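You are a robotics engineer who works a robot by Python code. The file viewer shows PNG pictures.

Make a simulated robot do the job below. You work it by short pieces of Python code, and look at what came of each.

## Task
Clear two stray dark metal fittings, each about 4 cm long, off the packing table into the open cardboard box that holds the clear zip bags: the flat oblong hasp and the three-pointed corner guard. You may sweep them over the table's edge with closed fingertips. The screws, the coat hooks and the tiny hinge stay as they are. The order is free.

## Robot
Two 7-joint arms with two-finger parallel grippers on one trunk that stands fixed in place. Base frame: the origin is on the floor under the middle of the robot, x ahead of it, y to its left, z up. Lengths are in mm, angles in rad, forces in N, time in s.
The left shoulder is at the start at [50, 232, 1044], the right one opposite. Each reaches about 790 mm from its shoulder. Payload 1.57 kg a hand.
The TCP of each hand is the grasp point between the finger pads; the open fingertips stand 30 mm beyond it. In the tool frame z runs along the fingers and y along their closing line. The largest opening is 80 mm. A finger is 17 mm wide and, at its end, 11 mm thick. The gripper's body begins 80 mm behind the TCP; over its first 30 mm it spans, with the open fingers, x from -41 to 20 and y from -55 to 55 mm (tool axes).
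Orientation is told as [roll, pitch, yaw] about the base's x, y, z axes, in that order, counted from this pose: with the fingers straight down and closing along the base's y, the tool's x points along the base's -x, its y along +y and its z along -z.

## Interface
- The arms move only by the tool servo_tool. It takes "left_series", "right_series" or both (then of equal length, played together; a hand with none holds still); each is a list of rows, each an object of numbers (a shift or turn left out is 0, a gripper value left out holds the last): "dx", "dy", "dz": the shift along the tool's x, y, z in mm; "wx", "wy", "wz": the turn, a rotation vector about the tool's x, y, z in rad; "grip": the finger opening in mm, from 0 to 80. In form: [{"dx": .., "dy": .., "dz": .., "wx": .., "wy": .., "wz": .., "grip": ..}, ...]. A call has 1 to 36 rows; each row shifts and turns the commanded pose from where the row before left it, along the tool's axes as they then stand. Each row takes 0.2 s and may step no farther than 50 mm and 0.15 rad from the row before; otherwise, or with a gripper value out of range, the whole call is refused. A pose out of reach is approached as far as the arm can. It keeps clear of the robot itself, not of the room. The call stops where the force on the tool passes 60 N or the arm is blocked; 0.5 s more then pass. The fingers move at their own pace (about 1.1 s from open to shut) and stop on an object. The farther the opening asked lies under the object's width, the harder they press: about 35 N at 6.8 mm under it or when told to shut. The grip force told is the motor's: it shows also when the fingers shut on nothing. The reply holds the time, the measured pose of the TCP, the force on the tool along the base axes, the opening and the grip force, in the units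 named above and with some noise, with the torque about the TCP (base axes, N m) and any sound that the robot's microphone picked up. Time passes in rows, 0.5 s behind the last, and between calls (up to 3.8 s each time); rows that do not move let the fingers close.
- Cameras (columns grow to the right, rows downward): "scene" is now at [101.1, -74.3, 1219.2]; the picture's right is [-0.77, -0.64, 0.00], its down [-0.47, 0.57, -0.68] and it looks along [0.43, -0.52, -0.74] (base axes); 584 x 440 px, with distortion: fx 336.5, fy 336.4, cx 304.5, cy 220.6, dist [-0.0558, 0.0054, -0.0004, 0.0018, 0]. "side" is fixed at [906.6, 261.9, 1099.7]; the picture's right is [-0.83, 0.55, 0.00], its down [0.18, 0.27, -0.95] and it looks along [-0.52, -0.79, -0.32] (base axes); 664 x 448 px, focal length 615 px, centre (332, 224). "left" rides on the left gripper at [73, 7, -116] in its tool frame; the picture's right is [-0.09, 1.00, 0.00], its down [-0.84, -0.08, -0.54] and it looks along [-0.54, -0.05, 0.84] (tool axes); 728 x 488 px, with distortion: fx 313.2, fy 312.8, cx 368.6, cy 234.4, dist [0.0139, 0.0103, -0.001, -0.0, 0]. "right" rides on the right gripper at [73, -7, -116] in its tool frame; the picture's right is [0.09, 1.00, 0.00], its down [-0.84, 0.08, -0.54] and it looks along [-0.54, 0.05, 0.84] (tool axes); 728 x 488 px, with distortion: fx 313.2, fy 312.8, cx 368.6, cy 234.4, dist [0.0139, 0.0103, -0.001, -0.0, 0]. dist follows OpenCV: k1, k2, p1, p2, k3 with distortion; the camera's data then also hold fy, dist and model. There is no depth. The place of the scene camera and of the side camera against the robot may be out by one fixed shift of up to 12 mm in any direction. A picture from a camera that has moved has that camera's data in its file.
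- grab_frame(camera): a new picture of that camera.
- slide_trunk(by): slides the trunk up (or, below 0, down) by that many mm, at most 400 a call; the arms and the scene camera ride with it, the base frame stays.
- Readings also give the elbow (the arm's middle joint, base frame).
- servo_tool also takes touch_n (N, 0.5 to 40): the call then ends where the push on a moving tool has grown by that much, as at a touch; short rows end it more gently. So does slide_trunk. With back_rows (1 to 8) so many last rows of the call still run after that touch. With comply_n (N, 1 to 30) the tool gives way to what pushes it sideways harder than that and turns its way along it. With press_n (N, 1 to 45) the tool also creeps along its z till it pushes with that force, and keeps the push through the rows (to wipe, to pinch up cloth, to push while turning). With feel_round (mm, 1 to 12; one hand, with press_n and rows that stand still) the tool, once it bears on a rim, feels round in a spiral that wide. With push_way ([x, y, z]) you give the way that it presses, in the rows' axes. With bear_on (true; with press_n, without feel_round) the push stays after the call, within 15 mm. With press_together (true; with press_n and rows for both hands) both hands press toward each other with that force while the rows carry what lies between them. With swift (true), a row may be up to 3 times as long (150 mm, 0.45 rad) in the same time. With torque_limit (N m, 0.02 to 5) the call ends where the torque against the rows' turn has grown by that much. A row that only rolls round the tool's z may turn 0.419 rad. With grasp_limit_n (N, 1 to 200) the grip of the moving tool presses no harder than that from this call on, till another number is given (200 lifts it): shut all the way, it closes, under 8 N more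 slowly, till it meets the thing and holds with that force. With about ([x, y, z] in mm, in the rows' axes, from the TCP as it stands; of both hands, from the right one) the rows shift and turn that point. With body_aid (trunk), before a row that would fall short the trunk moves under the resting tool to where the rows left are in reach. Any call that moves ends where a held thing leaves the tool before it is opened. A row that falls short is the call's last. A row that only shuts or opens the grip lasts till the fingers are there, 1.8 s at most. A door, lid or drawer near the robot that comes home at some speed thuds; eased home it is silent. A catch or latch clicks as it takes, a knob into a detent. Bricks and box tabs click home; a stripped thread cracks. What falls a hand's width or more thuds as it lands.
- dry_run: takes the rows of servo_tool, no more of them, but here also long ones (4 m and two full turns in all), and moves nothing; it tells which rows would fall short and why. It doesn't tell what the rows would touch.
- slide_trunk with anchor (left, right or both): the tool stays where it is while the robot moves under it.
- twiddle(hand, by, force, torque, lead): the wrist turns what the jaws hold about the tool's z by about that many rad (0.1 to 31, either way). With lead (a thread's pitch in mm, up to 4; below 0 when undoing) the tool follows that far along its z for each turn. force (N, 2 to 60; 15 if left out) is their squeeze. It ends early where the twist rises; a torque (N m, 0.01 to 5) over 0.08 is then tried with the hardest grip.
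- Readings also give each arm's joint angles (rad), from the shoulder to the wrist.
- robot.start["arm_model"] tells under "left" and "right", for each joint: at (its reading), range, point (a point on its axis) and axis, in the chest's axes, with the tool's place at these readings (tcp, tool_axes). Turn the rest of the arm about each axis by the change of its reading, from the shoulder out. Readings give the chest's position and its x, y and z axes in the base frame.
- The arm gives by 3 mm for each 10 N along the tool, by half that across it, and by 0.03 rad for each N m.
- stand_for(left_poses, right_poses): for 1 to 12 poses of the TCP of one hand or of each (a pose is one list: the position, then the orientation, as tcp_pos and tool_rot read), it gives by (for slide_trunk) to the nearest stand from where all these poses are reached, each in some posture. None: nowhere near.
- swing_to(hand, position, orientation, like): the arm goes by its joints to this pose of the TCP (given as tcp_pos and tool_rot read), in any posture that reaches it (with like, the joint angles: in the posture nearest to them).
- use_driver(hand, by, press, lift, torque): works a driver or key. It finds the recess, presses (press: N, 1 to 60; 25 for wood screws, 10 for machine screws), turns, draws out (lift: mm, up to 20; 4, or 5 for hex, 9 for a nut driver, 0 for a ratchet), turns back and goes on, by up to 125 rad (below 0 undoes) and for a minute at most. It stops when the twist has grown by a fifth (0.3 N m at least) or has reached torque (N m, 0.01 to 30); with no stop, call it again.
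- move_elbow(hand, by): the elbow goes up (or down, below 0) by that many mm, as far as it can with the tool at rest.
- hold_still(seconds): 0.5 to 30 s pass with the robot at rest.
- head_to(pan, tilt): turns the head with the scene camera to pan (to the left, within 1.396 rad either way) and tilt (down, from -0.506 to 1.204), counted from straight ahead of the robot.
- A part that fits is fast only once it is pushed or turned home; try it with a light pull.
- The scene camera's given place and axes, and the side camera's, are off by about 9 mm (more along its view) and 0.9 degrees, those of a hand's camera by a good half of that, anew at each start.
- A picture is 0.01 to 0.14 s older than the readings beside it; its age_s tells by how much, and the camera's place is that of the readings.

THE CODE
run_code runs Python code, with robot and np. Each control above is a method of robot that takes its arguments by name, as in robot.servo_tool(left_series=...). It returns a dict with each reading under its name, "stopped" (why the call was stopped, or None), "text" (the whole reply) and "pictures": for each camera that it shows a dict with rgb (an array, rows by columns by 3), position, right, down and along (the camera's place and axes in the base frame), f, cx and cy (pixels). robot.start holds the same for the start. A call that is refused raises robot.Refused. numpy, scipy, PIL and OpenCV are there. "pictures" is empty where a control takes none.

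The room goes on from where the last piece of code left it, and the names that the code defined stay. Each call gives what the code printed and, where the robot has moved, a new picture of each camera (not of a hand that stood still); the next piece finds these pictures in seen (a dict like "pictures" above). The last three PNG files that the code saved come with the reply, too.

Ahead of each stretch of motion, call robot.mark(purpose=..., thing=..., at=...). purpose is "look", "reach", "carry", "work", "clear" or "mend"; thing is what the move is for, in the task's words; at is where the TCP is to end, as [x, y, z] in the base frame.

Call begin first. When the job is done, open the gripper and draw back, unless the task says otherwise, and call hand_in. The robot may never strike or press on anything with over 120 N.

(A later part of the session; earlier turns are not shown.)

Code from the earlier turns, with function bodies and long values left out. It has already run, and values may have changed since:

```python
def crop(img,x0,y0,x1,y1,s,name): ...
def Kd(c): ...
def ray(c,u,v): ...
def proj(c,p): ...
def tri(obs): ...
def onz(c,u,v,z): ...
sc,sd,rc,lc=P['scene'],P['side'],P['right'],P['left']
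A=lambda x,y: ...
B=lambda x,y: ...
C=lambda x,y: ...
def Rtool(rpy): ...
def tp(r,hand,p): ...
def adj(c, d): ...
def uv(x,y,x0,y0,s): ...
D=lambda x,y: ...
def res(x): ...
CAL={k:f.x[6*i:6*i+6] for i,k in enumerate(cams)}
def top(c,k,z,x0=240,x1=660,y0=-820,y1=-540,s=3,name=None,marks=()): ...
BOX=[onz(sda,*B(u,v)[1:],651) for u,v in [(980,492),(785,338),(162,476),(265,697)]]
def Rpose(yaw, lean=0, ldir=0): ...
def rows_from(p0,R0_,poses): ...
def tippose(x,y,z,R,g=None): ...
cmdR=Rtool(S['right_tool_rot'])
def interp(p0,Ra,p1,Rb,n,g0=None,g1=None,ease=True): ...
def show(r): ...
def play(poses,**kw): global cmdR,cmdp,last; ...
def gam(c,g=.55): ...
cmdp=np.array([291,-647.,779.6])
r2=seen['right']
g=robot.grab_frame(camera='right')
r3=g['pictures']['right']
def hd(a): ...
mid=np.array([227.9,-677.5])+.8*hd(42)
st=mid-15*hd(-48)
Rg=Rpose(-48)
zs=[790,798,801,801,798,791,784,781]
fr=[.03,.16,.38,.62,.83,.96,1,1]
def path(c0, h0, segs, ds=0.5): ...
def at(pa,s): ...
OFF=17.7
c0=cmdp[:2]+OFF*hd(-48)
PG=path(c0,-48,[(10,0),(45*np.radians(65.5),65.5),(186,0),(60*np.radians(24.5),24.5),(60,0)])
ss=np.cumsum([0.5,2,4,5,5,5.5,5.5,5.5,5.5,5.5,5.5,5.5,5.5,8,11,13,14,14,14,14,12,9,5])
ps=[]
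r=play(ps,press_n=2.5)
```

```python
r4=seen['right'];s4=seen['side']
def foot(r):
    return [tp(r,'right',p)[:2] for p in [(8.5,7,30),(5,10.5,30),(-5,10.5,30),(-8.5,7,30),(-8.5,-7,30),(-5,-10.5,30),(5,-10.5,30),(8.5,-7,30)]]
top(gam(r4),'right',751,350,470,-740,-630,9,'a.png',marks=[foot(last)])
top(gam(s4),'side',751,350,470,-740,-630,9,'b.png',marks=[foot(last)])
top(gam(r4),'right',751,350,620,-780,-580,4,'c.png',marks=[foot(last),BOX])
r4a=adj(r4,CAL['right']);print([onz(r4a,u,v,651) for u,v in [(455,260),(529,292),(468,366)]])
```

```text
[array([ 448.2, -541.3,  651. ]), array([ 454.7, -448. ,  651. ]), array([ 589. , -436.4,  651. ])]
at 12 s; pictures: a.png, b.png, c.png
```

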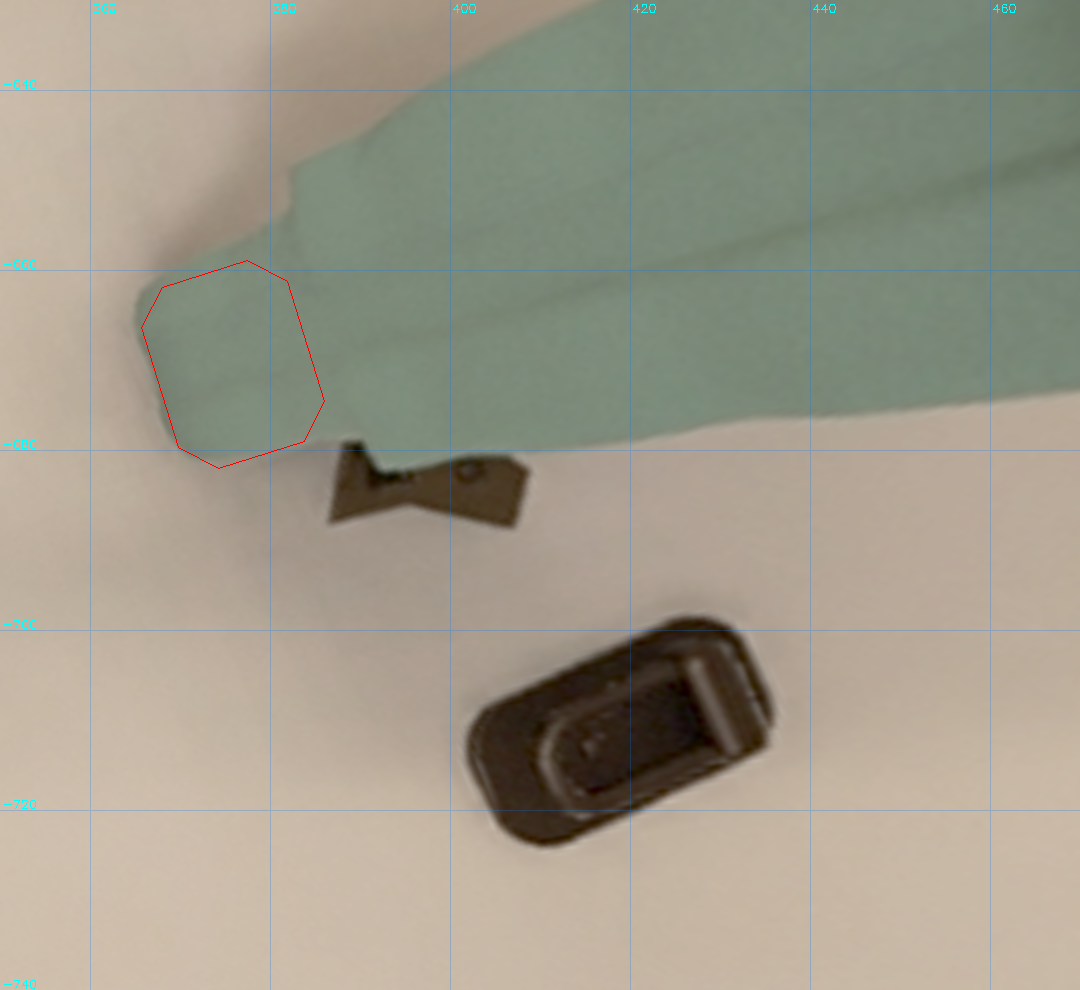

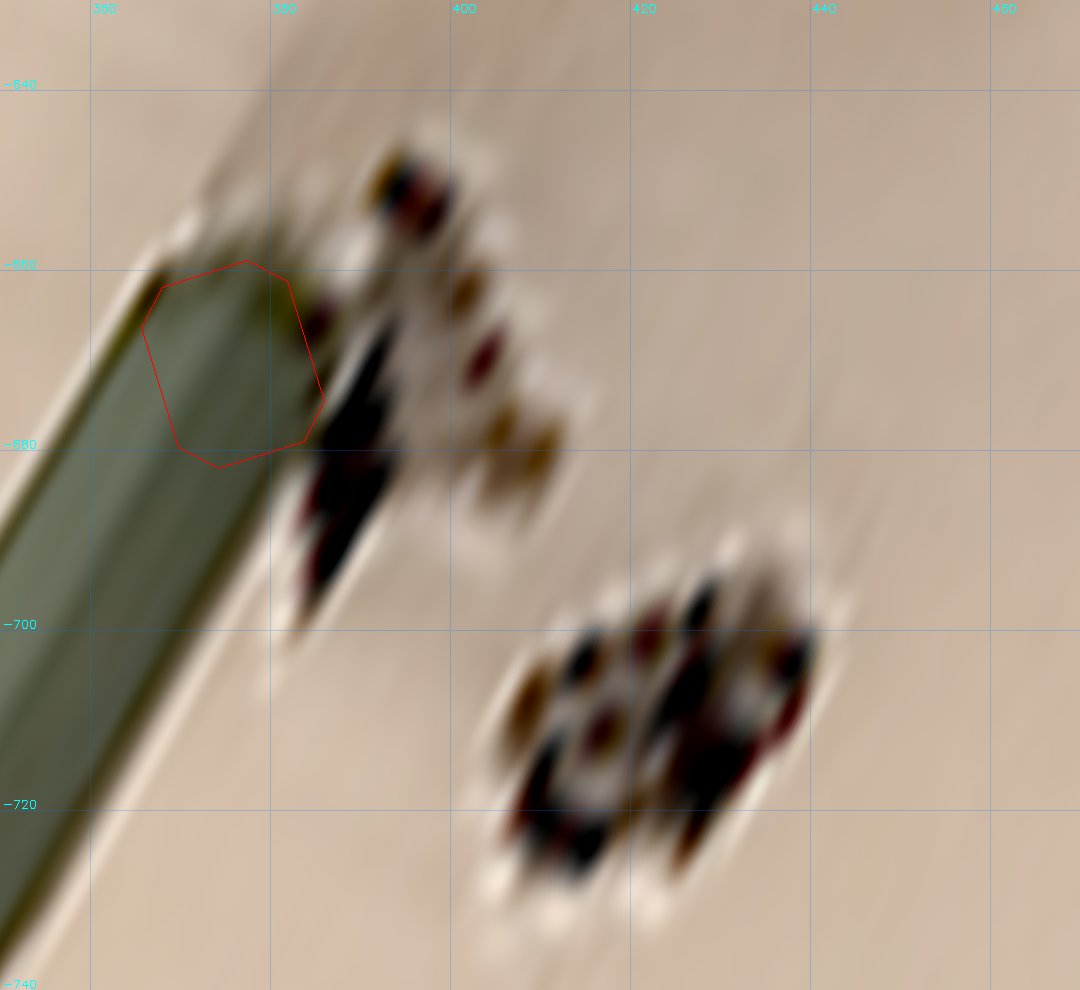

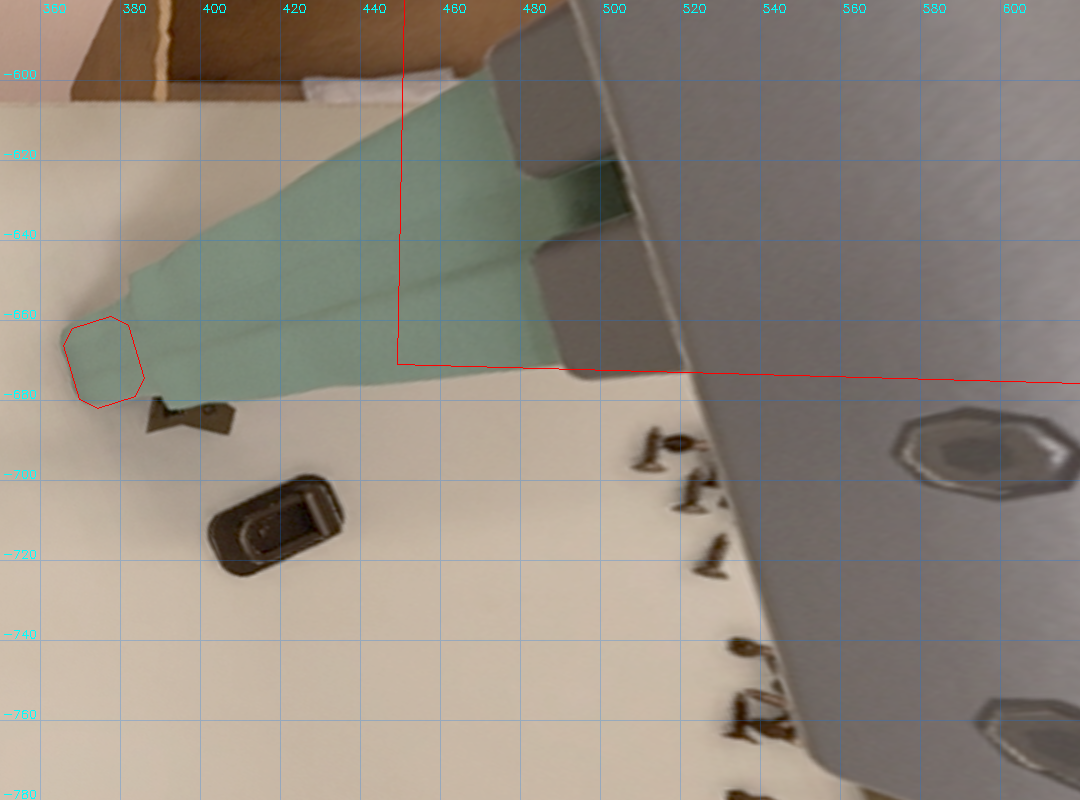

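```python
cmdp[2]=779.0   # commanded height after the creep (about 3 N)
ZT=749.2
SH=np.array([50,-231.])
def sweep_pose(xy,h,z=ZT,dmax=569):
    v=np.array(xy)-SH;d=np.linalg.norm(v)
    ex=4*np.log1p(np.exp((d-dmax)/4))
    lean=np.degrees(ex/240)
    R=Rpose(h,lean,np.degrees(np.arctan2(v[1],v[0])))
    low=max(-(R@np.array([a,b,0]))[2] for a,b in [(8.5,7),(8.5,-7),(-8.5,7),(-8.5,-7),(5,10.5),(5,-10.5),(-5,10.5),(-5,-10.5)])
    return tippose(xy[0],xy[1],z+low,R)
p0=cmdp[:2].copy()
ps=[sweep_pose(p0-2*hd(17.5)-2.5*hd(107.5),17),sweep_pose(p0-2*hd(17.5)-7*hd(107.5),16.5)]
c0=p0-2*hd(17.5)-7.3*hd(107.5)+OFF*hd(16)
PG=path(c0,16,[(6,0),(40,18),(50,0),(30,8),(60,0)])
for s in (0,46,96,126,140,150,160): print(s,at(PG,s))
ss=np.cumsum([1.5,4,6,8,9,10,10,10,10,10,9,6,3])
for s in ss:
    c,h=at(PG,s);ps.append(sweep_pose(c-OFF*hd(h),h))
print(ss[-1],robot.dry_run(right_series=rows_from(cmdp,cmdR,ps))['text'])
robot.mark(purpose='work',thing='three-pointed corner guard',at=[float(v) for v in ps[-1][0]])
r=play(ps,press_n=2.5);print(cmdp)
r5=robot.grab_frame(camera='right')['pictures']['right'];s5=robot.grab_frame(camera='side')['pictures']['side']
top(gam(r5),'right',751,420,560,-700,-580,8,'a.png',marks=[foot(last)])
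top(gam(s5),'side',751,420,560,-700,-580,8,'b.png',marks=[foot(last)]);
```

```text
0 (array([ 392.211, -673.22 ]), 16.0)
46 (array([ 434.082, -654.73 ]), 34.000000000000114)
96 (array([ 475.534, -626.771]), 34.000000000000114)
126 (array([ 499.155, -608.316]), 42.000000000000085)
140 (array([ 509.559, -598.948]), 42.000000000000085)
150 (array([ 516.991, -592.257]), 42.000000000000085)
160 (array([ 524.422, -585.566]), 42.000000000000085)
96.5 every row is in reach
t 15.7 stopped None tcp [461.9, -635.5, 780.2] tip [ 462.5 -636.2  750.2] rot [-0.032, -0.004, 0.597] F [-2.1, -1.4, 2.8] M [-0.08, 0.05, 0.0] open 0.0 q [1.518, 0.543, 1.82, 0.48, 1.4, 1.396, 1.527] elbow [292.2, -400.8, 1027.3] chest [-0.5, 1.2, 1044.3]
[ 460.499 -635.635  779.6  ]
at 16 s; pictures: scene, right, side, a.png, b.png
```

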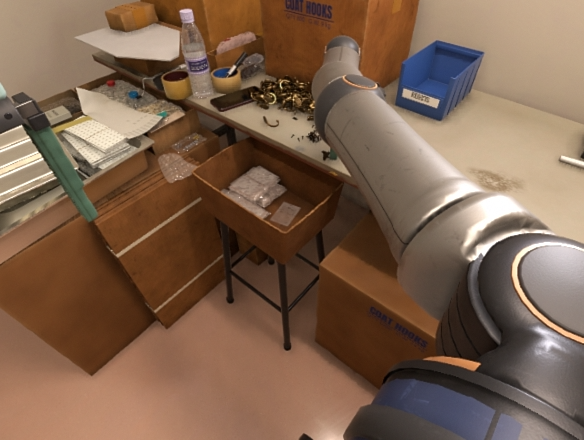

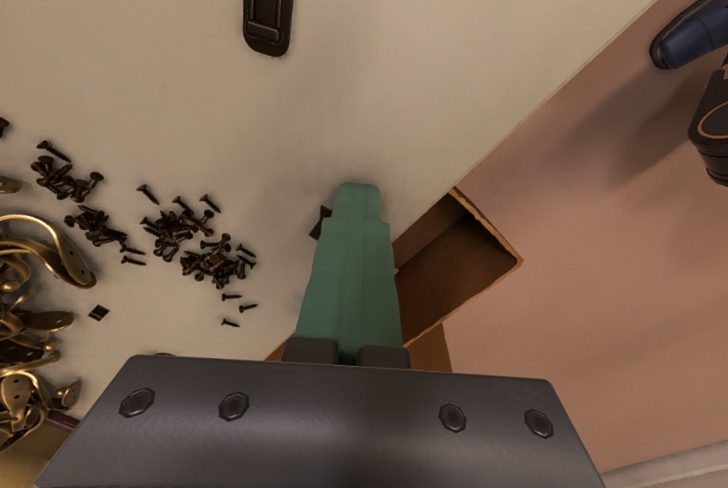

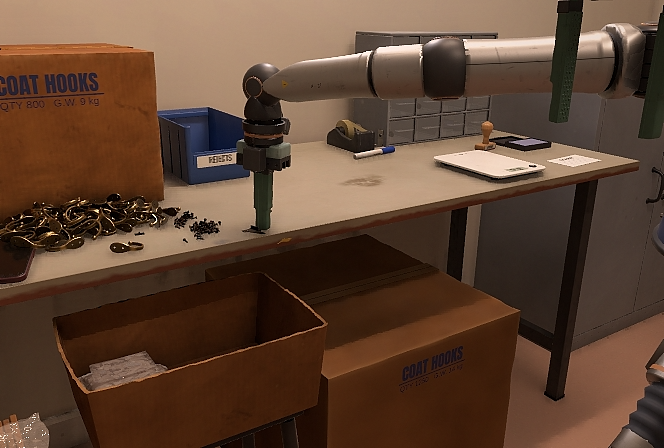

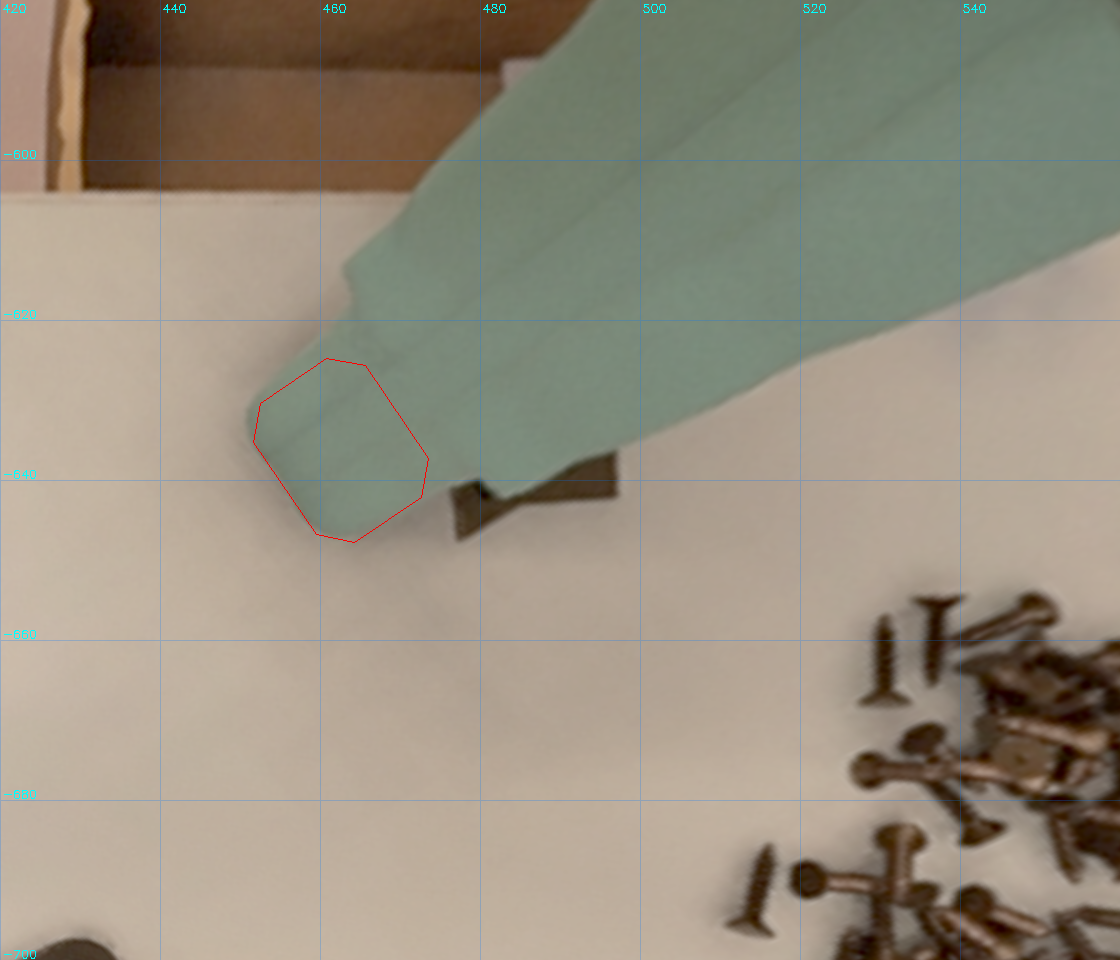

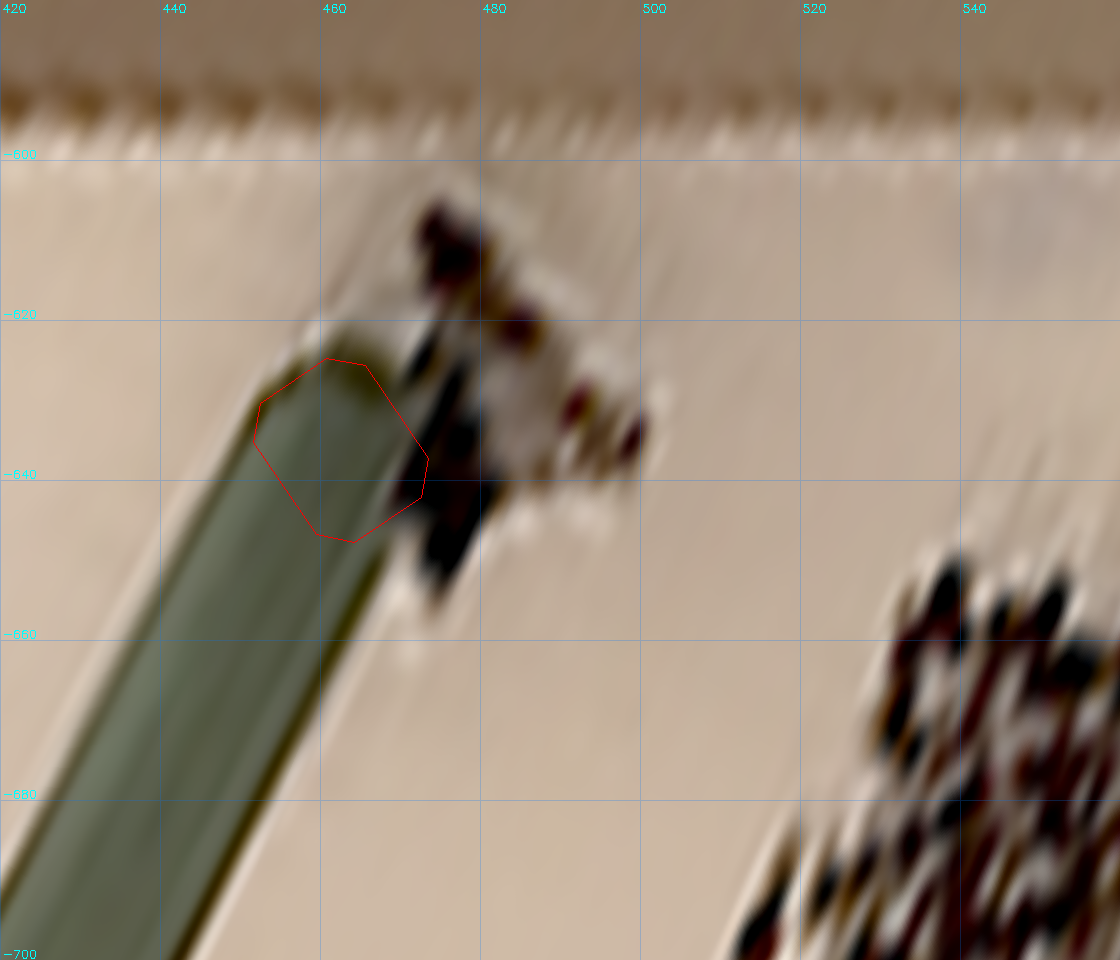

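```python
tip=(cmdp+30*cmdR[:,2])[:2]
c0=tip+OFF*hd(34)
ss=np.cumsum([2,5,7,8,8,8,7,7,6,5,3])
ps=[]
for s in ss:
    h=34+min(1,s/35)*9
    ps.append(sweep_pose(c0+s*hd(37)-OFF*hd(h),h,dmax=571))
print(ps[-1][0]+30*ps[-1][1][:,2],robot.dry_run(right_series=rows_from(cmdp,cmdR,ps))['text'])
robot.mark(purpose='work',thing='three-pointed corner guard',at=[float(v) for v in ps[-1][0]])
r=play(ps,press_n=2.5);print(cmdp);print(r['text'][-300:])
s6=robot.grab_frame(camera='scene')['pictures']['scene'];l6=robot.grab_frame(camera='left')['pictures']['left']
crop(gam(s6)['rgb'],180,120,360,270,6,'a.png');crop(gam(l6)['rgb'],0,120,260,340,4,'b.png')
```

```text
[ 515.736 -598.876  750.243] every row is in reach
t 18.3 stopped None tcp [515.5, -598.2, 779.1] tip [ 517.7 -599.9  749.2] rot [-0.091, -0.016, 0.753] F [-1.0, 0.4, 0.5] M [0.0, -0.03, -0.04] open 0.0 q [1.513, 0.461, 1.819, 0.426, 1.408, 1.342, 1.508] elbow [307.6, -379.6, 1025.1] chest [-0.3, 1.1, 1044.3]
[ 513.531 -597.135  780.111]
1.508]
right_elbow: [307.6, -379.6, 1025.1]
right joints allow a turn about the tool's z of: [1.396, -4.538]
trunk travel left (down, up): [-213.0, 230.0]
chest position: [-0.3, 1.1, 1044.3]
chest axes: [[1.0, 0.0, 0.0001], [0.0, 1.0, -0.0001], [-0.0001, 0.0001, 1.0]]
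head pan, tilt: [-0.881, 0.827]
at 18 s; pictures: scene, right, side, a.png, b.png
```

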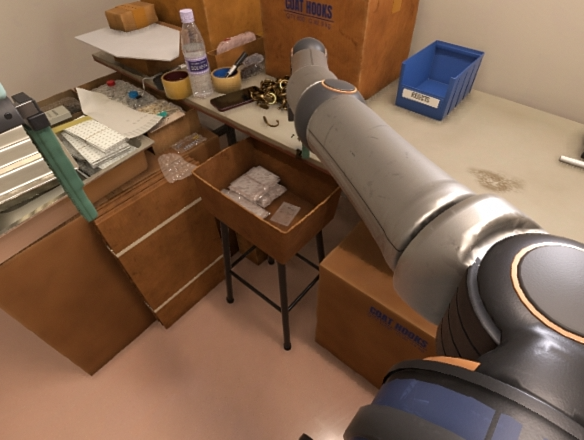

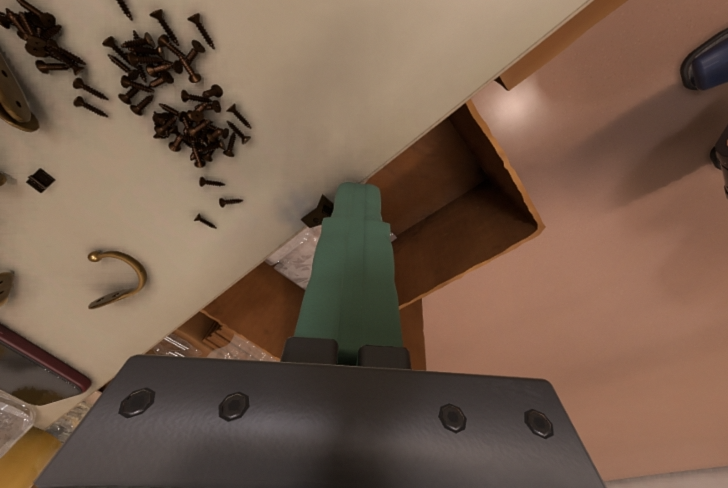

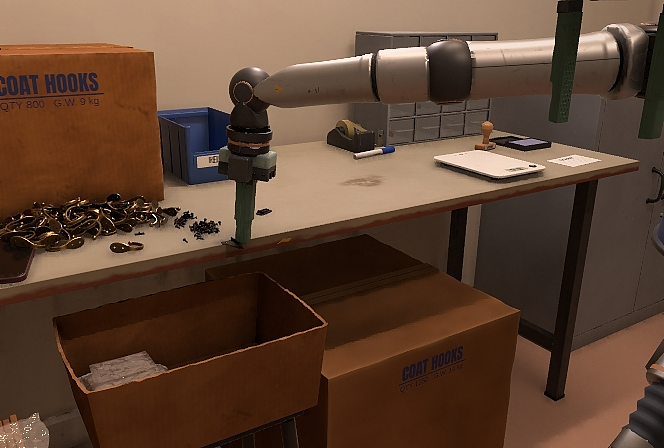

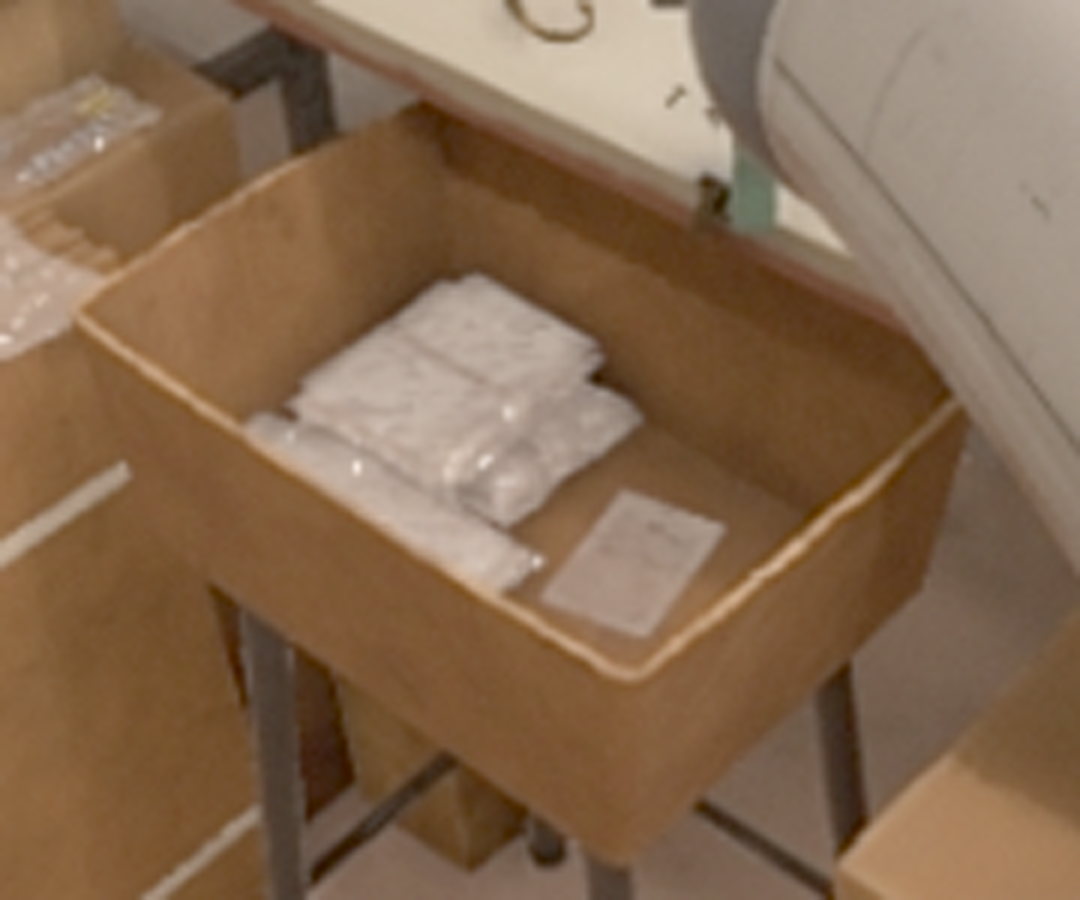

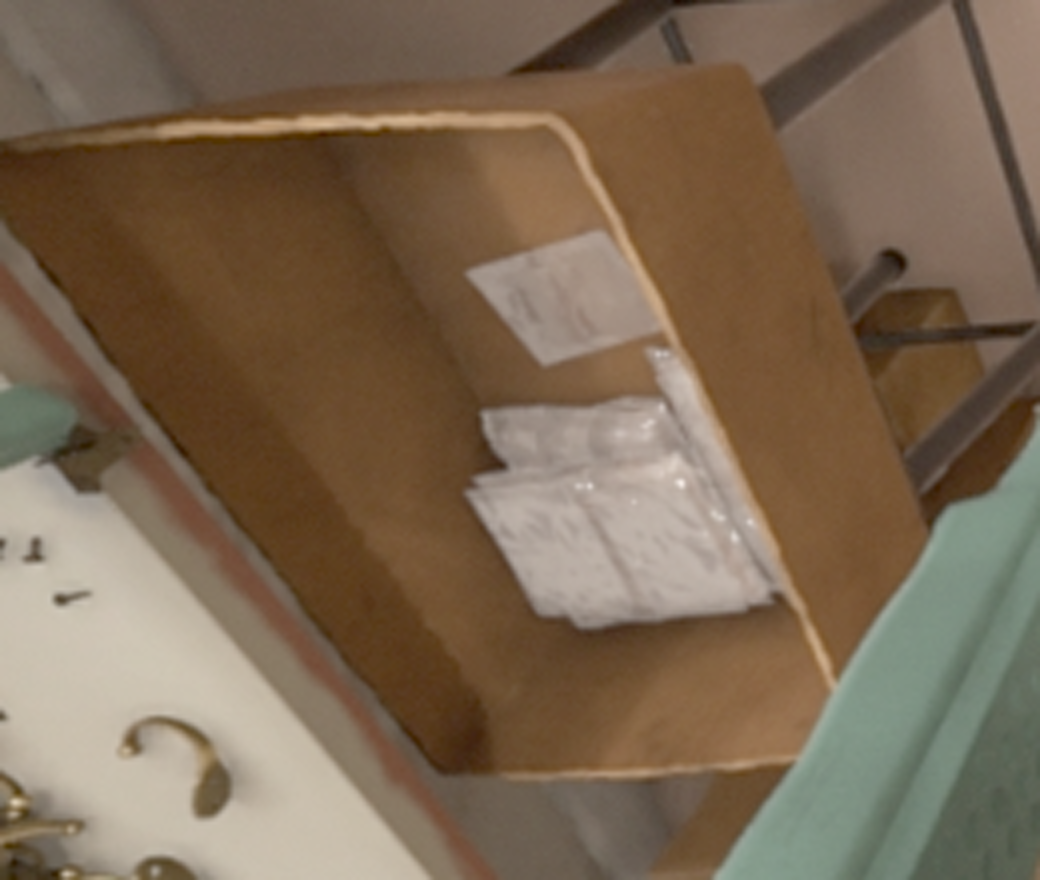

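```python
r6=seen['right']
top(gam(r6),'right',751,480,600,-680,-570,9,'a.png',marks=[foot(last)])
top(gam(l6),'left',751,480,600,-680,-570,9,'b.png',marks=[foot(last)])
top(gam(r6),'right',750,480,600,-680,-570,9,'c.png',marks=[foot(last)]);
```

```text
at 18 s; pictures: a.png, b.png, c.png
```

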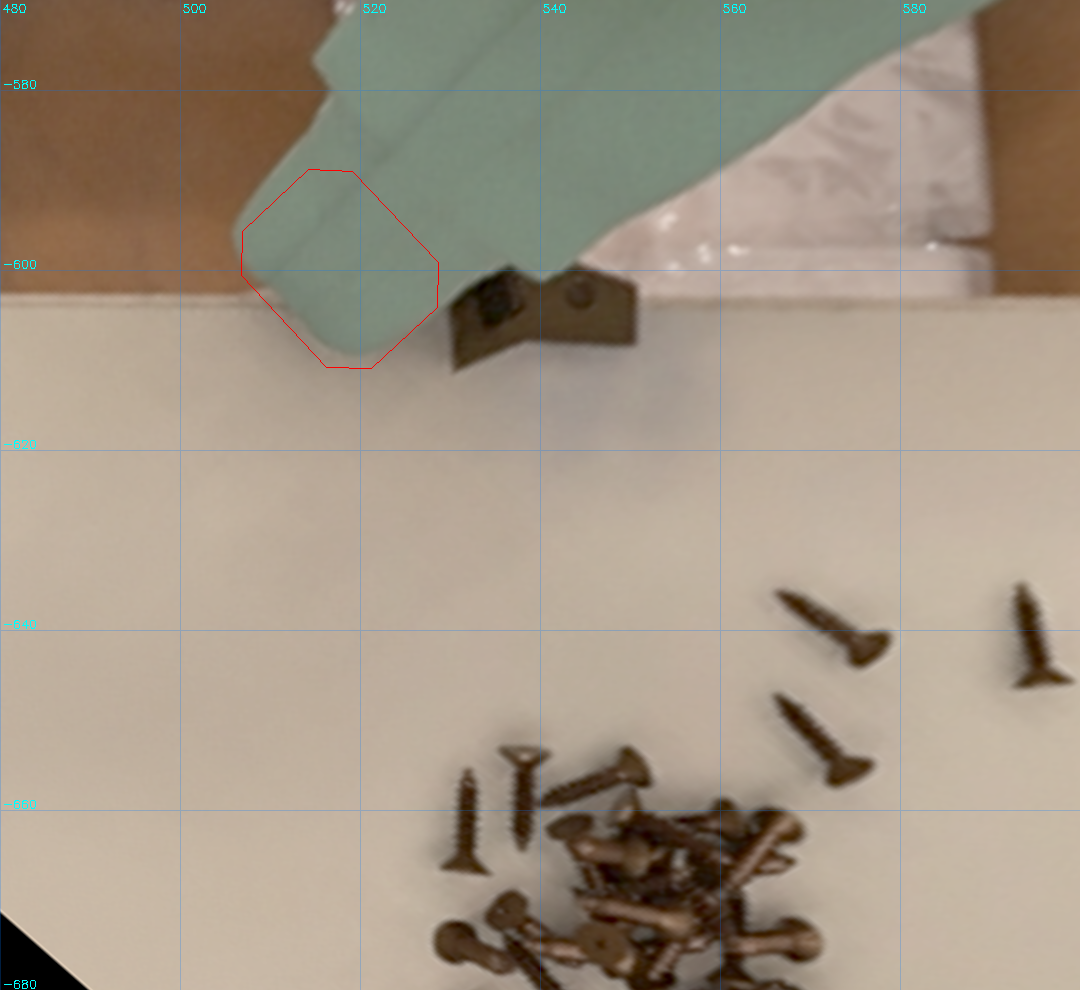

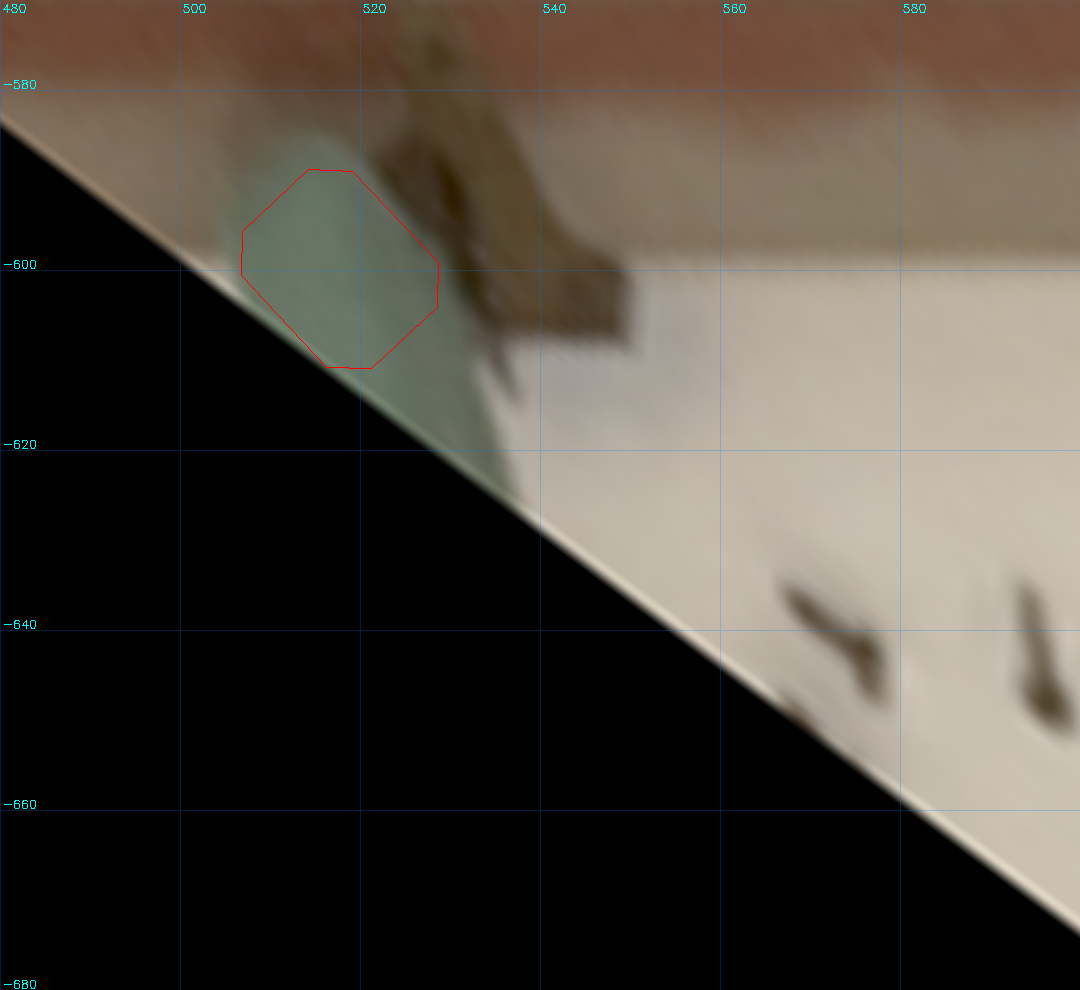

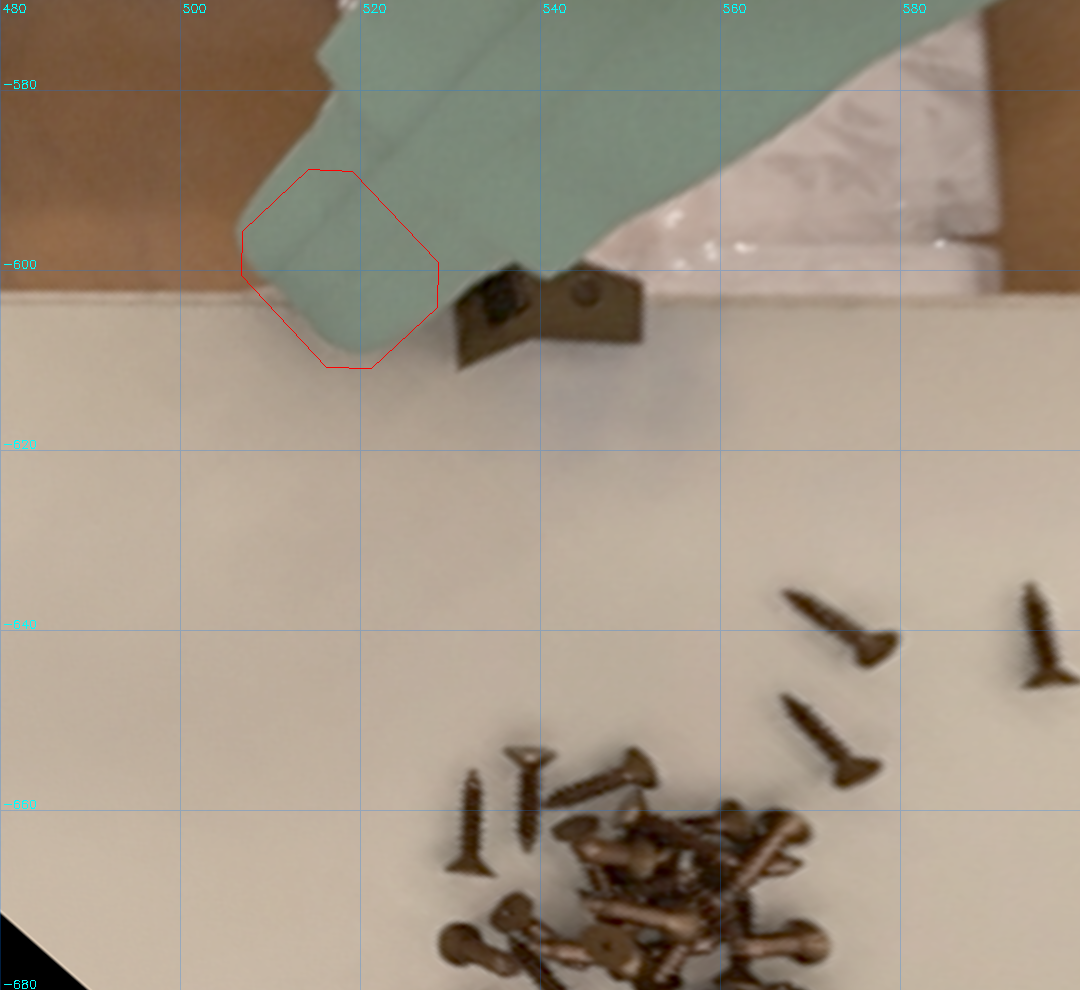

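```python
cmdp=cmdp+np.array([0,0,-1.2])   # creep of the last call
tip=(cmdp+30*cmdR[:,2]);print(tip)
ps=[sweep_pose((513.5,-600),43,z=751.5,dmax=571),sweep_pose((512,-607),45,z=753,dmax=571),sweep_pose((513.5,-616),49,z=752,dmax=571),sweep_pose((516,-621),51,z=750.5,dmax=571)]
print(robot.dry_run(right_series=rows_from(cmdp,cmdR,ps))['text'])
robot.mark(purpose='mend',thing='three-pointed corner guard',at=[float(v) for v in ps[-1][0]])
r=play(ps);print(cmdp);print(r['text'][-200:])
s7=robot.grab_frame(camera='scene')['pictures']['scene'];l7=robot.grab_frame(camera='left')['pictures']['left'];r7=robot.grab_frame(camera='right')['pictures']['right']
top(gam(r7),'right',751,480,600,-680,-570,9,'a.png',marks=[foot(last)]);crop(gam(l7)['rgb'],0,120,260,340,4,'b.png')
```

```text
[ 515.736 -598.876  749.043]
every row is in reach
t 19.9 stopped None tcp [513.3, -619.8, 781.3] tip [ 516.9 -622.8  751.7] rot [-0.157, 0.001, 0.892] F [0.6, 0.1, 0.1] M [-0.04, -0.03, 0.03] open 0.0 q [1.517, 0.48, 1.822, 0.449, 1.424, 1.278, 1.319] elbow [302.8, -386.2, 1025.3] chest [-0.3, 1.1, 1044.3]
[ 512.499 -618.07   781.761]
63]
trunk travel left (down, up): [-213.0, 230.0]
chest position: [-0.3, 1.1, 1044.3]
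chest axes: [[1.0, 0.0, 0.0], [0.0, 1.0, -0.0002], [0.0, 0.0002, 1.0]]
head pan, tilt: [-0.881, 0.827]
heard: thud
at 20 s; pictures: scene, right, side, a.png, b.png
```

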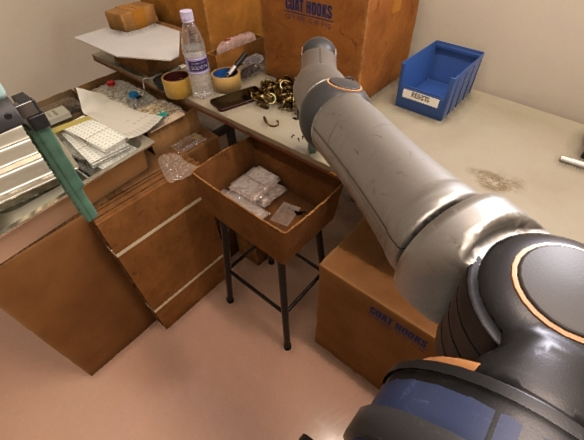

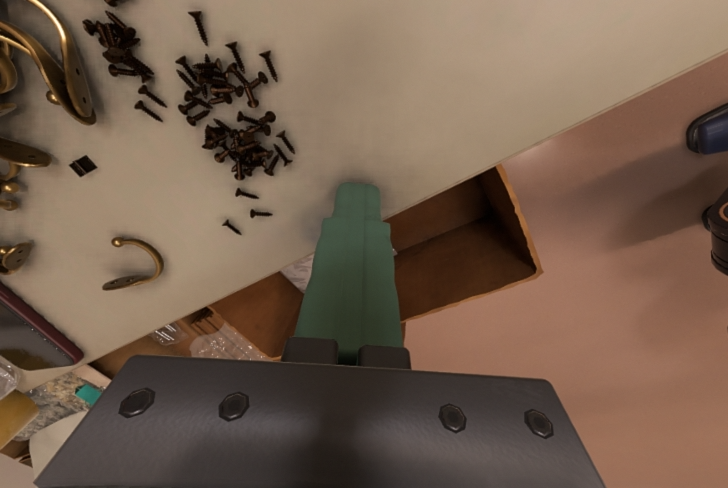

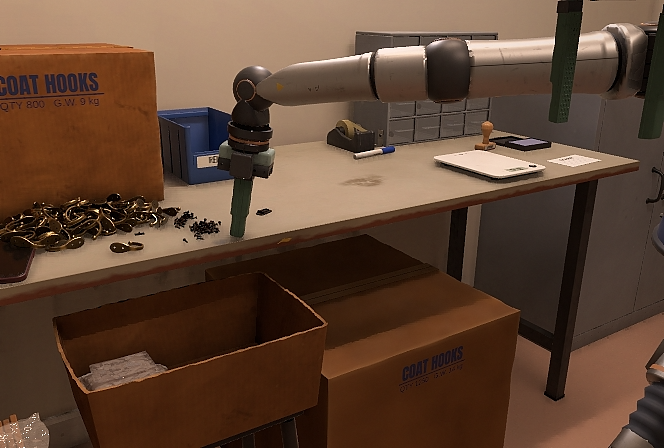

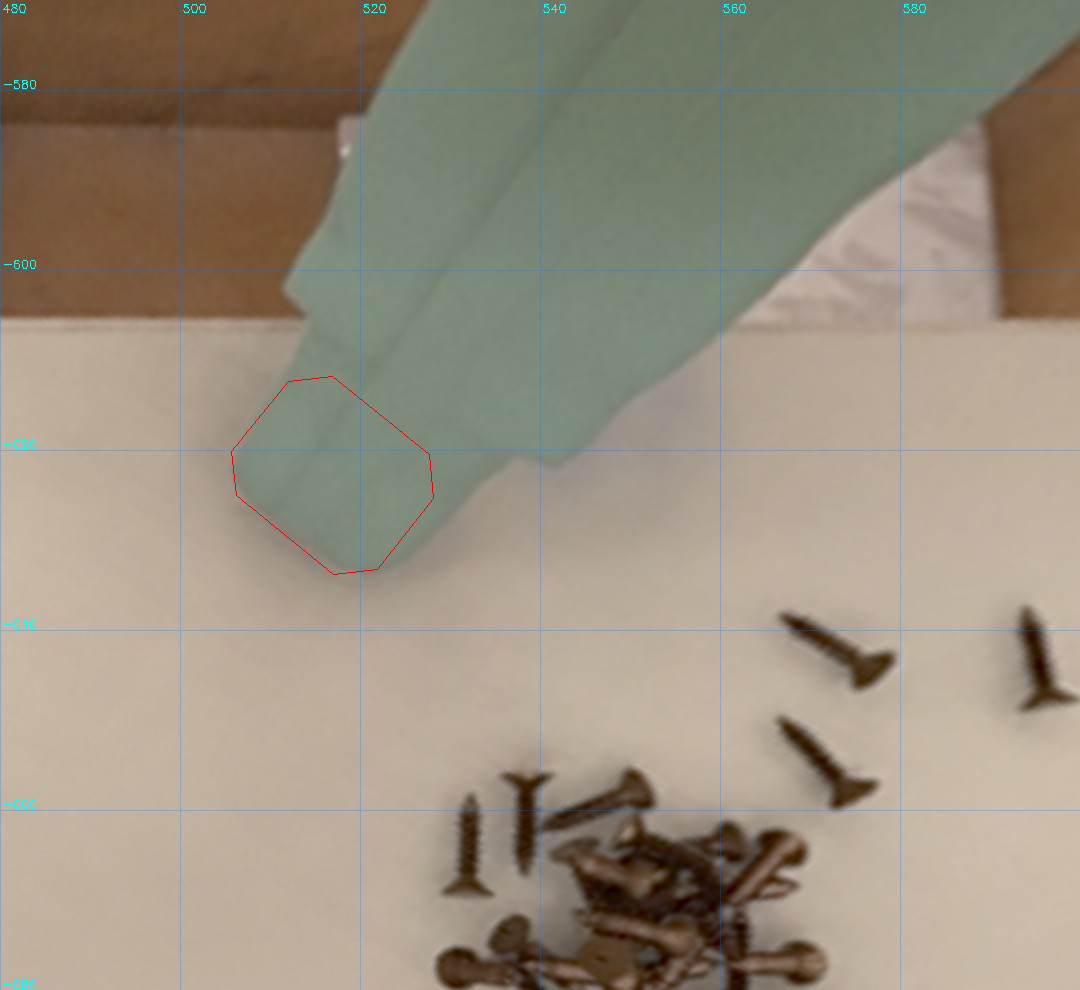

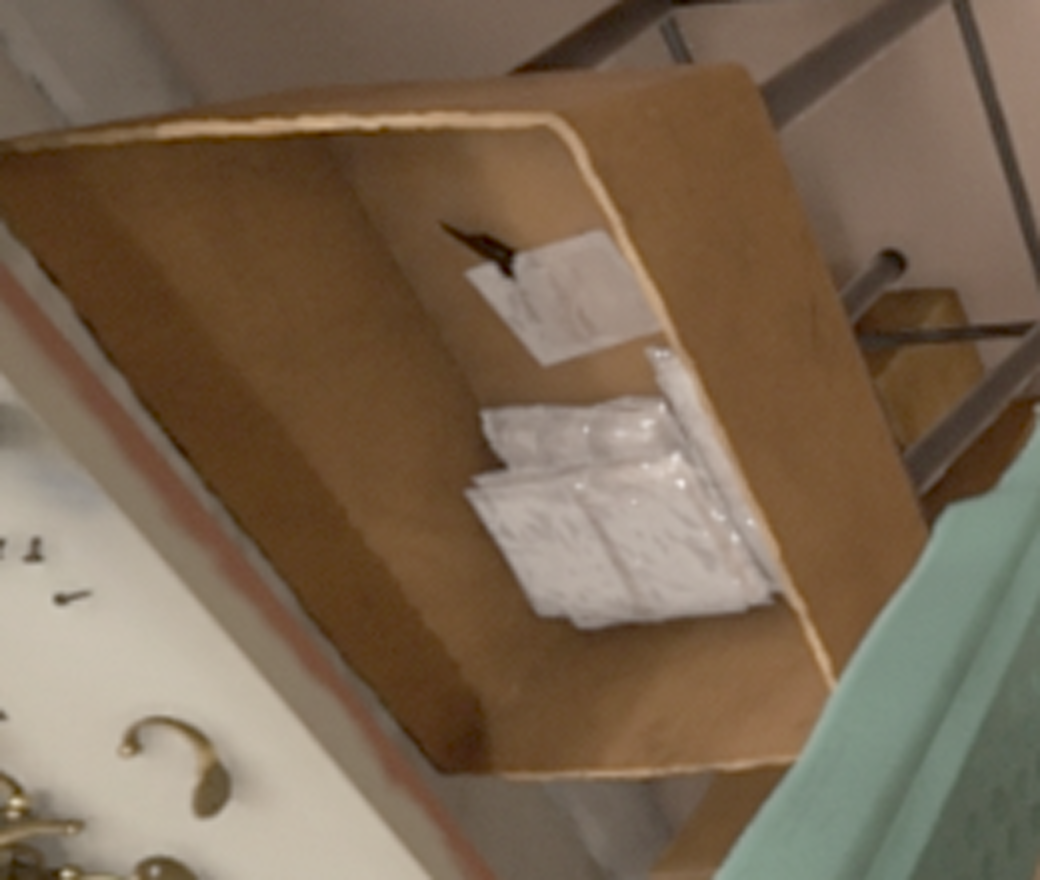

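```python
s=adj(seen['side'],CAL['side']);im=np.asarray(seen['side']['rgb']).astype(float).mean(2)
im0=np.asarray(sd['rgb']).astype(float).mean(2)
for I in (im0,im):
    w=np.clip(100-I[203:221,252:277],0,None);yy,xx=np.mgrid[203:221,252:277];print('hasp px',(w*xx).sum()/w.sum(),(w*yy).sum()/w.sum())
HC=np.array([420,-712.3]);H0=109
st=HC-24*hd(H0)
a0=(cmdp+30*cmdR[:,2])[:2]
fr=[.02,.10,.23,.38,.53,.68,.82,.93,.99,1,1]
fy=[.04,.14,.27,.40,.53,.66,.79,.90,.97,1,1]
zs=[757,766,772,775,776,775,773,769,762,755,751]
ps=[sweep_pose(a0+(st-a0)*a,51+(H0-51)*b,z=z,dmax=568) for a,b,z in zip(fr,fy,zs)]
rows=rows_from(cmdp,cmdR,ps);print([round(float(np.linalg.norm([q['wx'],q['wy'],q['wz']])),3) for q in rows])
d=robot.dry_run(right_series=rows)['text'];print(d)
if d.startswith('every'):
    robot.mark(purpose='reach',thing='flat oblong hasp',at=[float(v) for v in ps[-1][0]])
    r=play(ps);print(cmdp,st)
    r8=robot.grab_frame(camera='right')['pictures']['right'];s8=robot.grab_frame(camera='side')['pictures']['side']
    top(gam(r8),'right',752,370,480,-760,-660,9,'a.png',marks=[foot(last)]);top(gam(s8),'side',750,370,480,-760,-660,9,'b.png',marks=[foot(last)])
```

```text
hasp px 262.9436865196226 211.6068273333734
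hasp px 262.9508907077515 211.6044776119403
[0.043, 0.102, 0.132, 0.133, 0.133, 0.133, 0.134, 0.113, 0.072, 0.03, 0.0]
every row is in reach
t 22.4 stopped None tcp [425.0, -727.3, 781.4] tip [ 429.5 -733.4  752.4] rot [-0.077, 0.245, 1.895] F [-0.3, -0.2, -0.5] M [-0.02, 0.0, 0.0] open 0.0 q [1.513, 0.681, 1.854, 0.501, 1.44, 1.164, 0.047] elbow [264.4, -432.7, 1027.1] chest [-0.3, 0.9, 1044.3]
[ 423.225 -728.872  782.619] [ 427.814 -734.992]
at 22 s; pictures: scene, right, side, a.png, b.png
```

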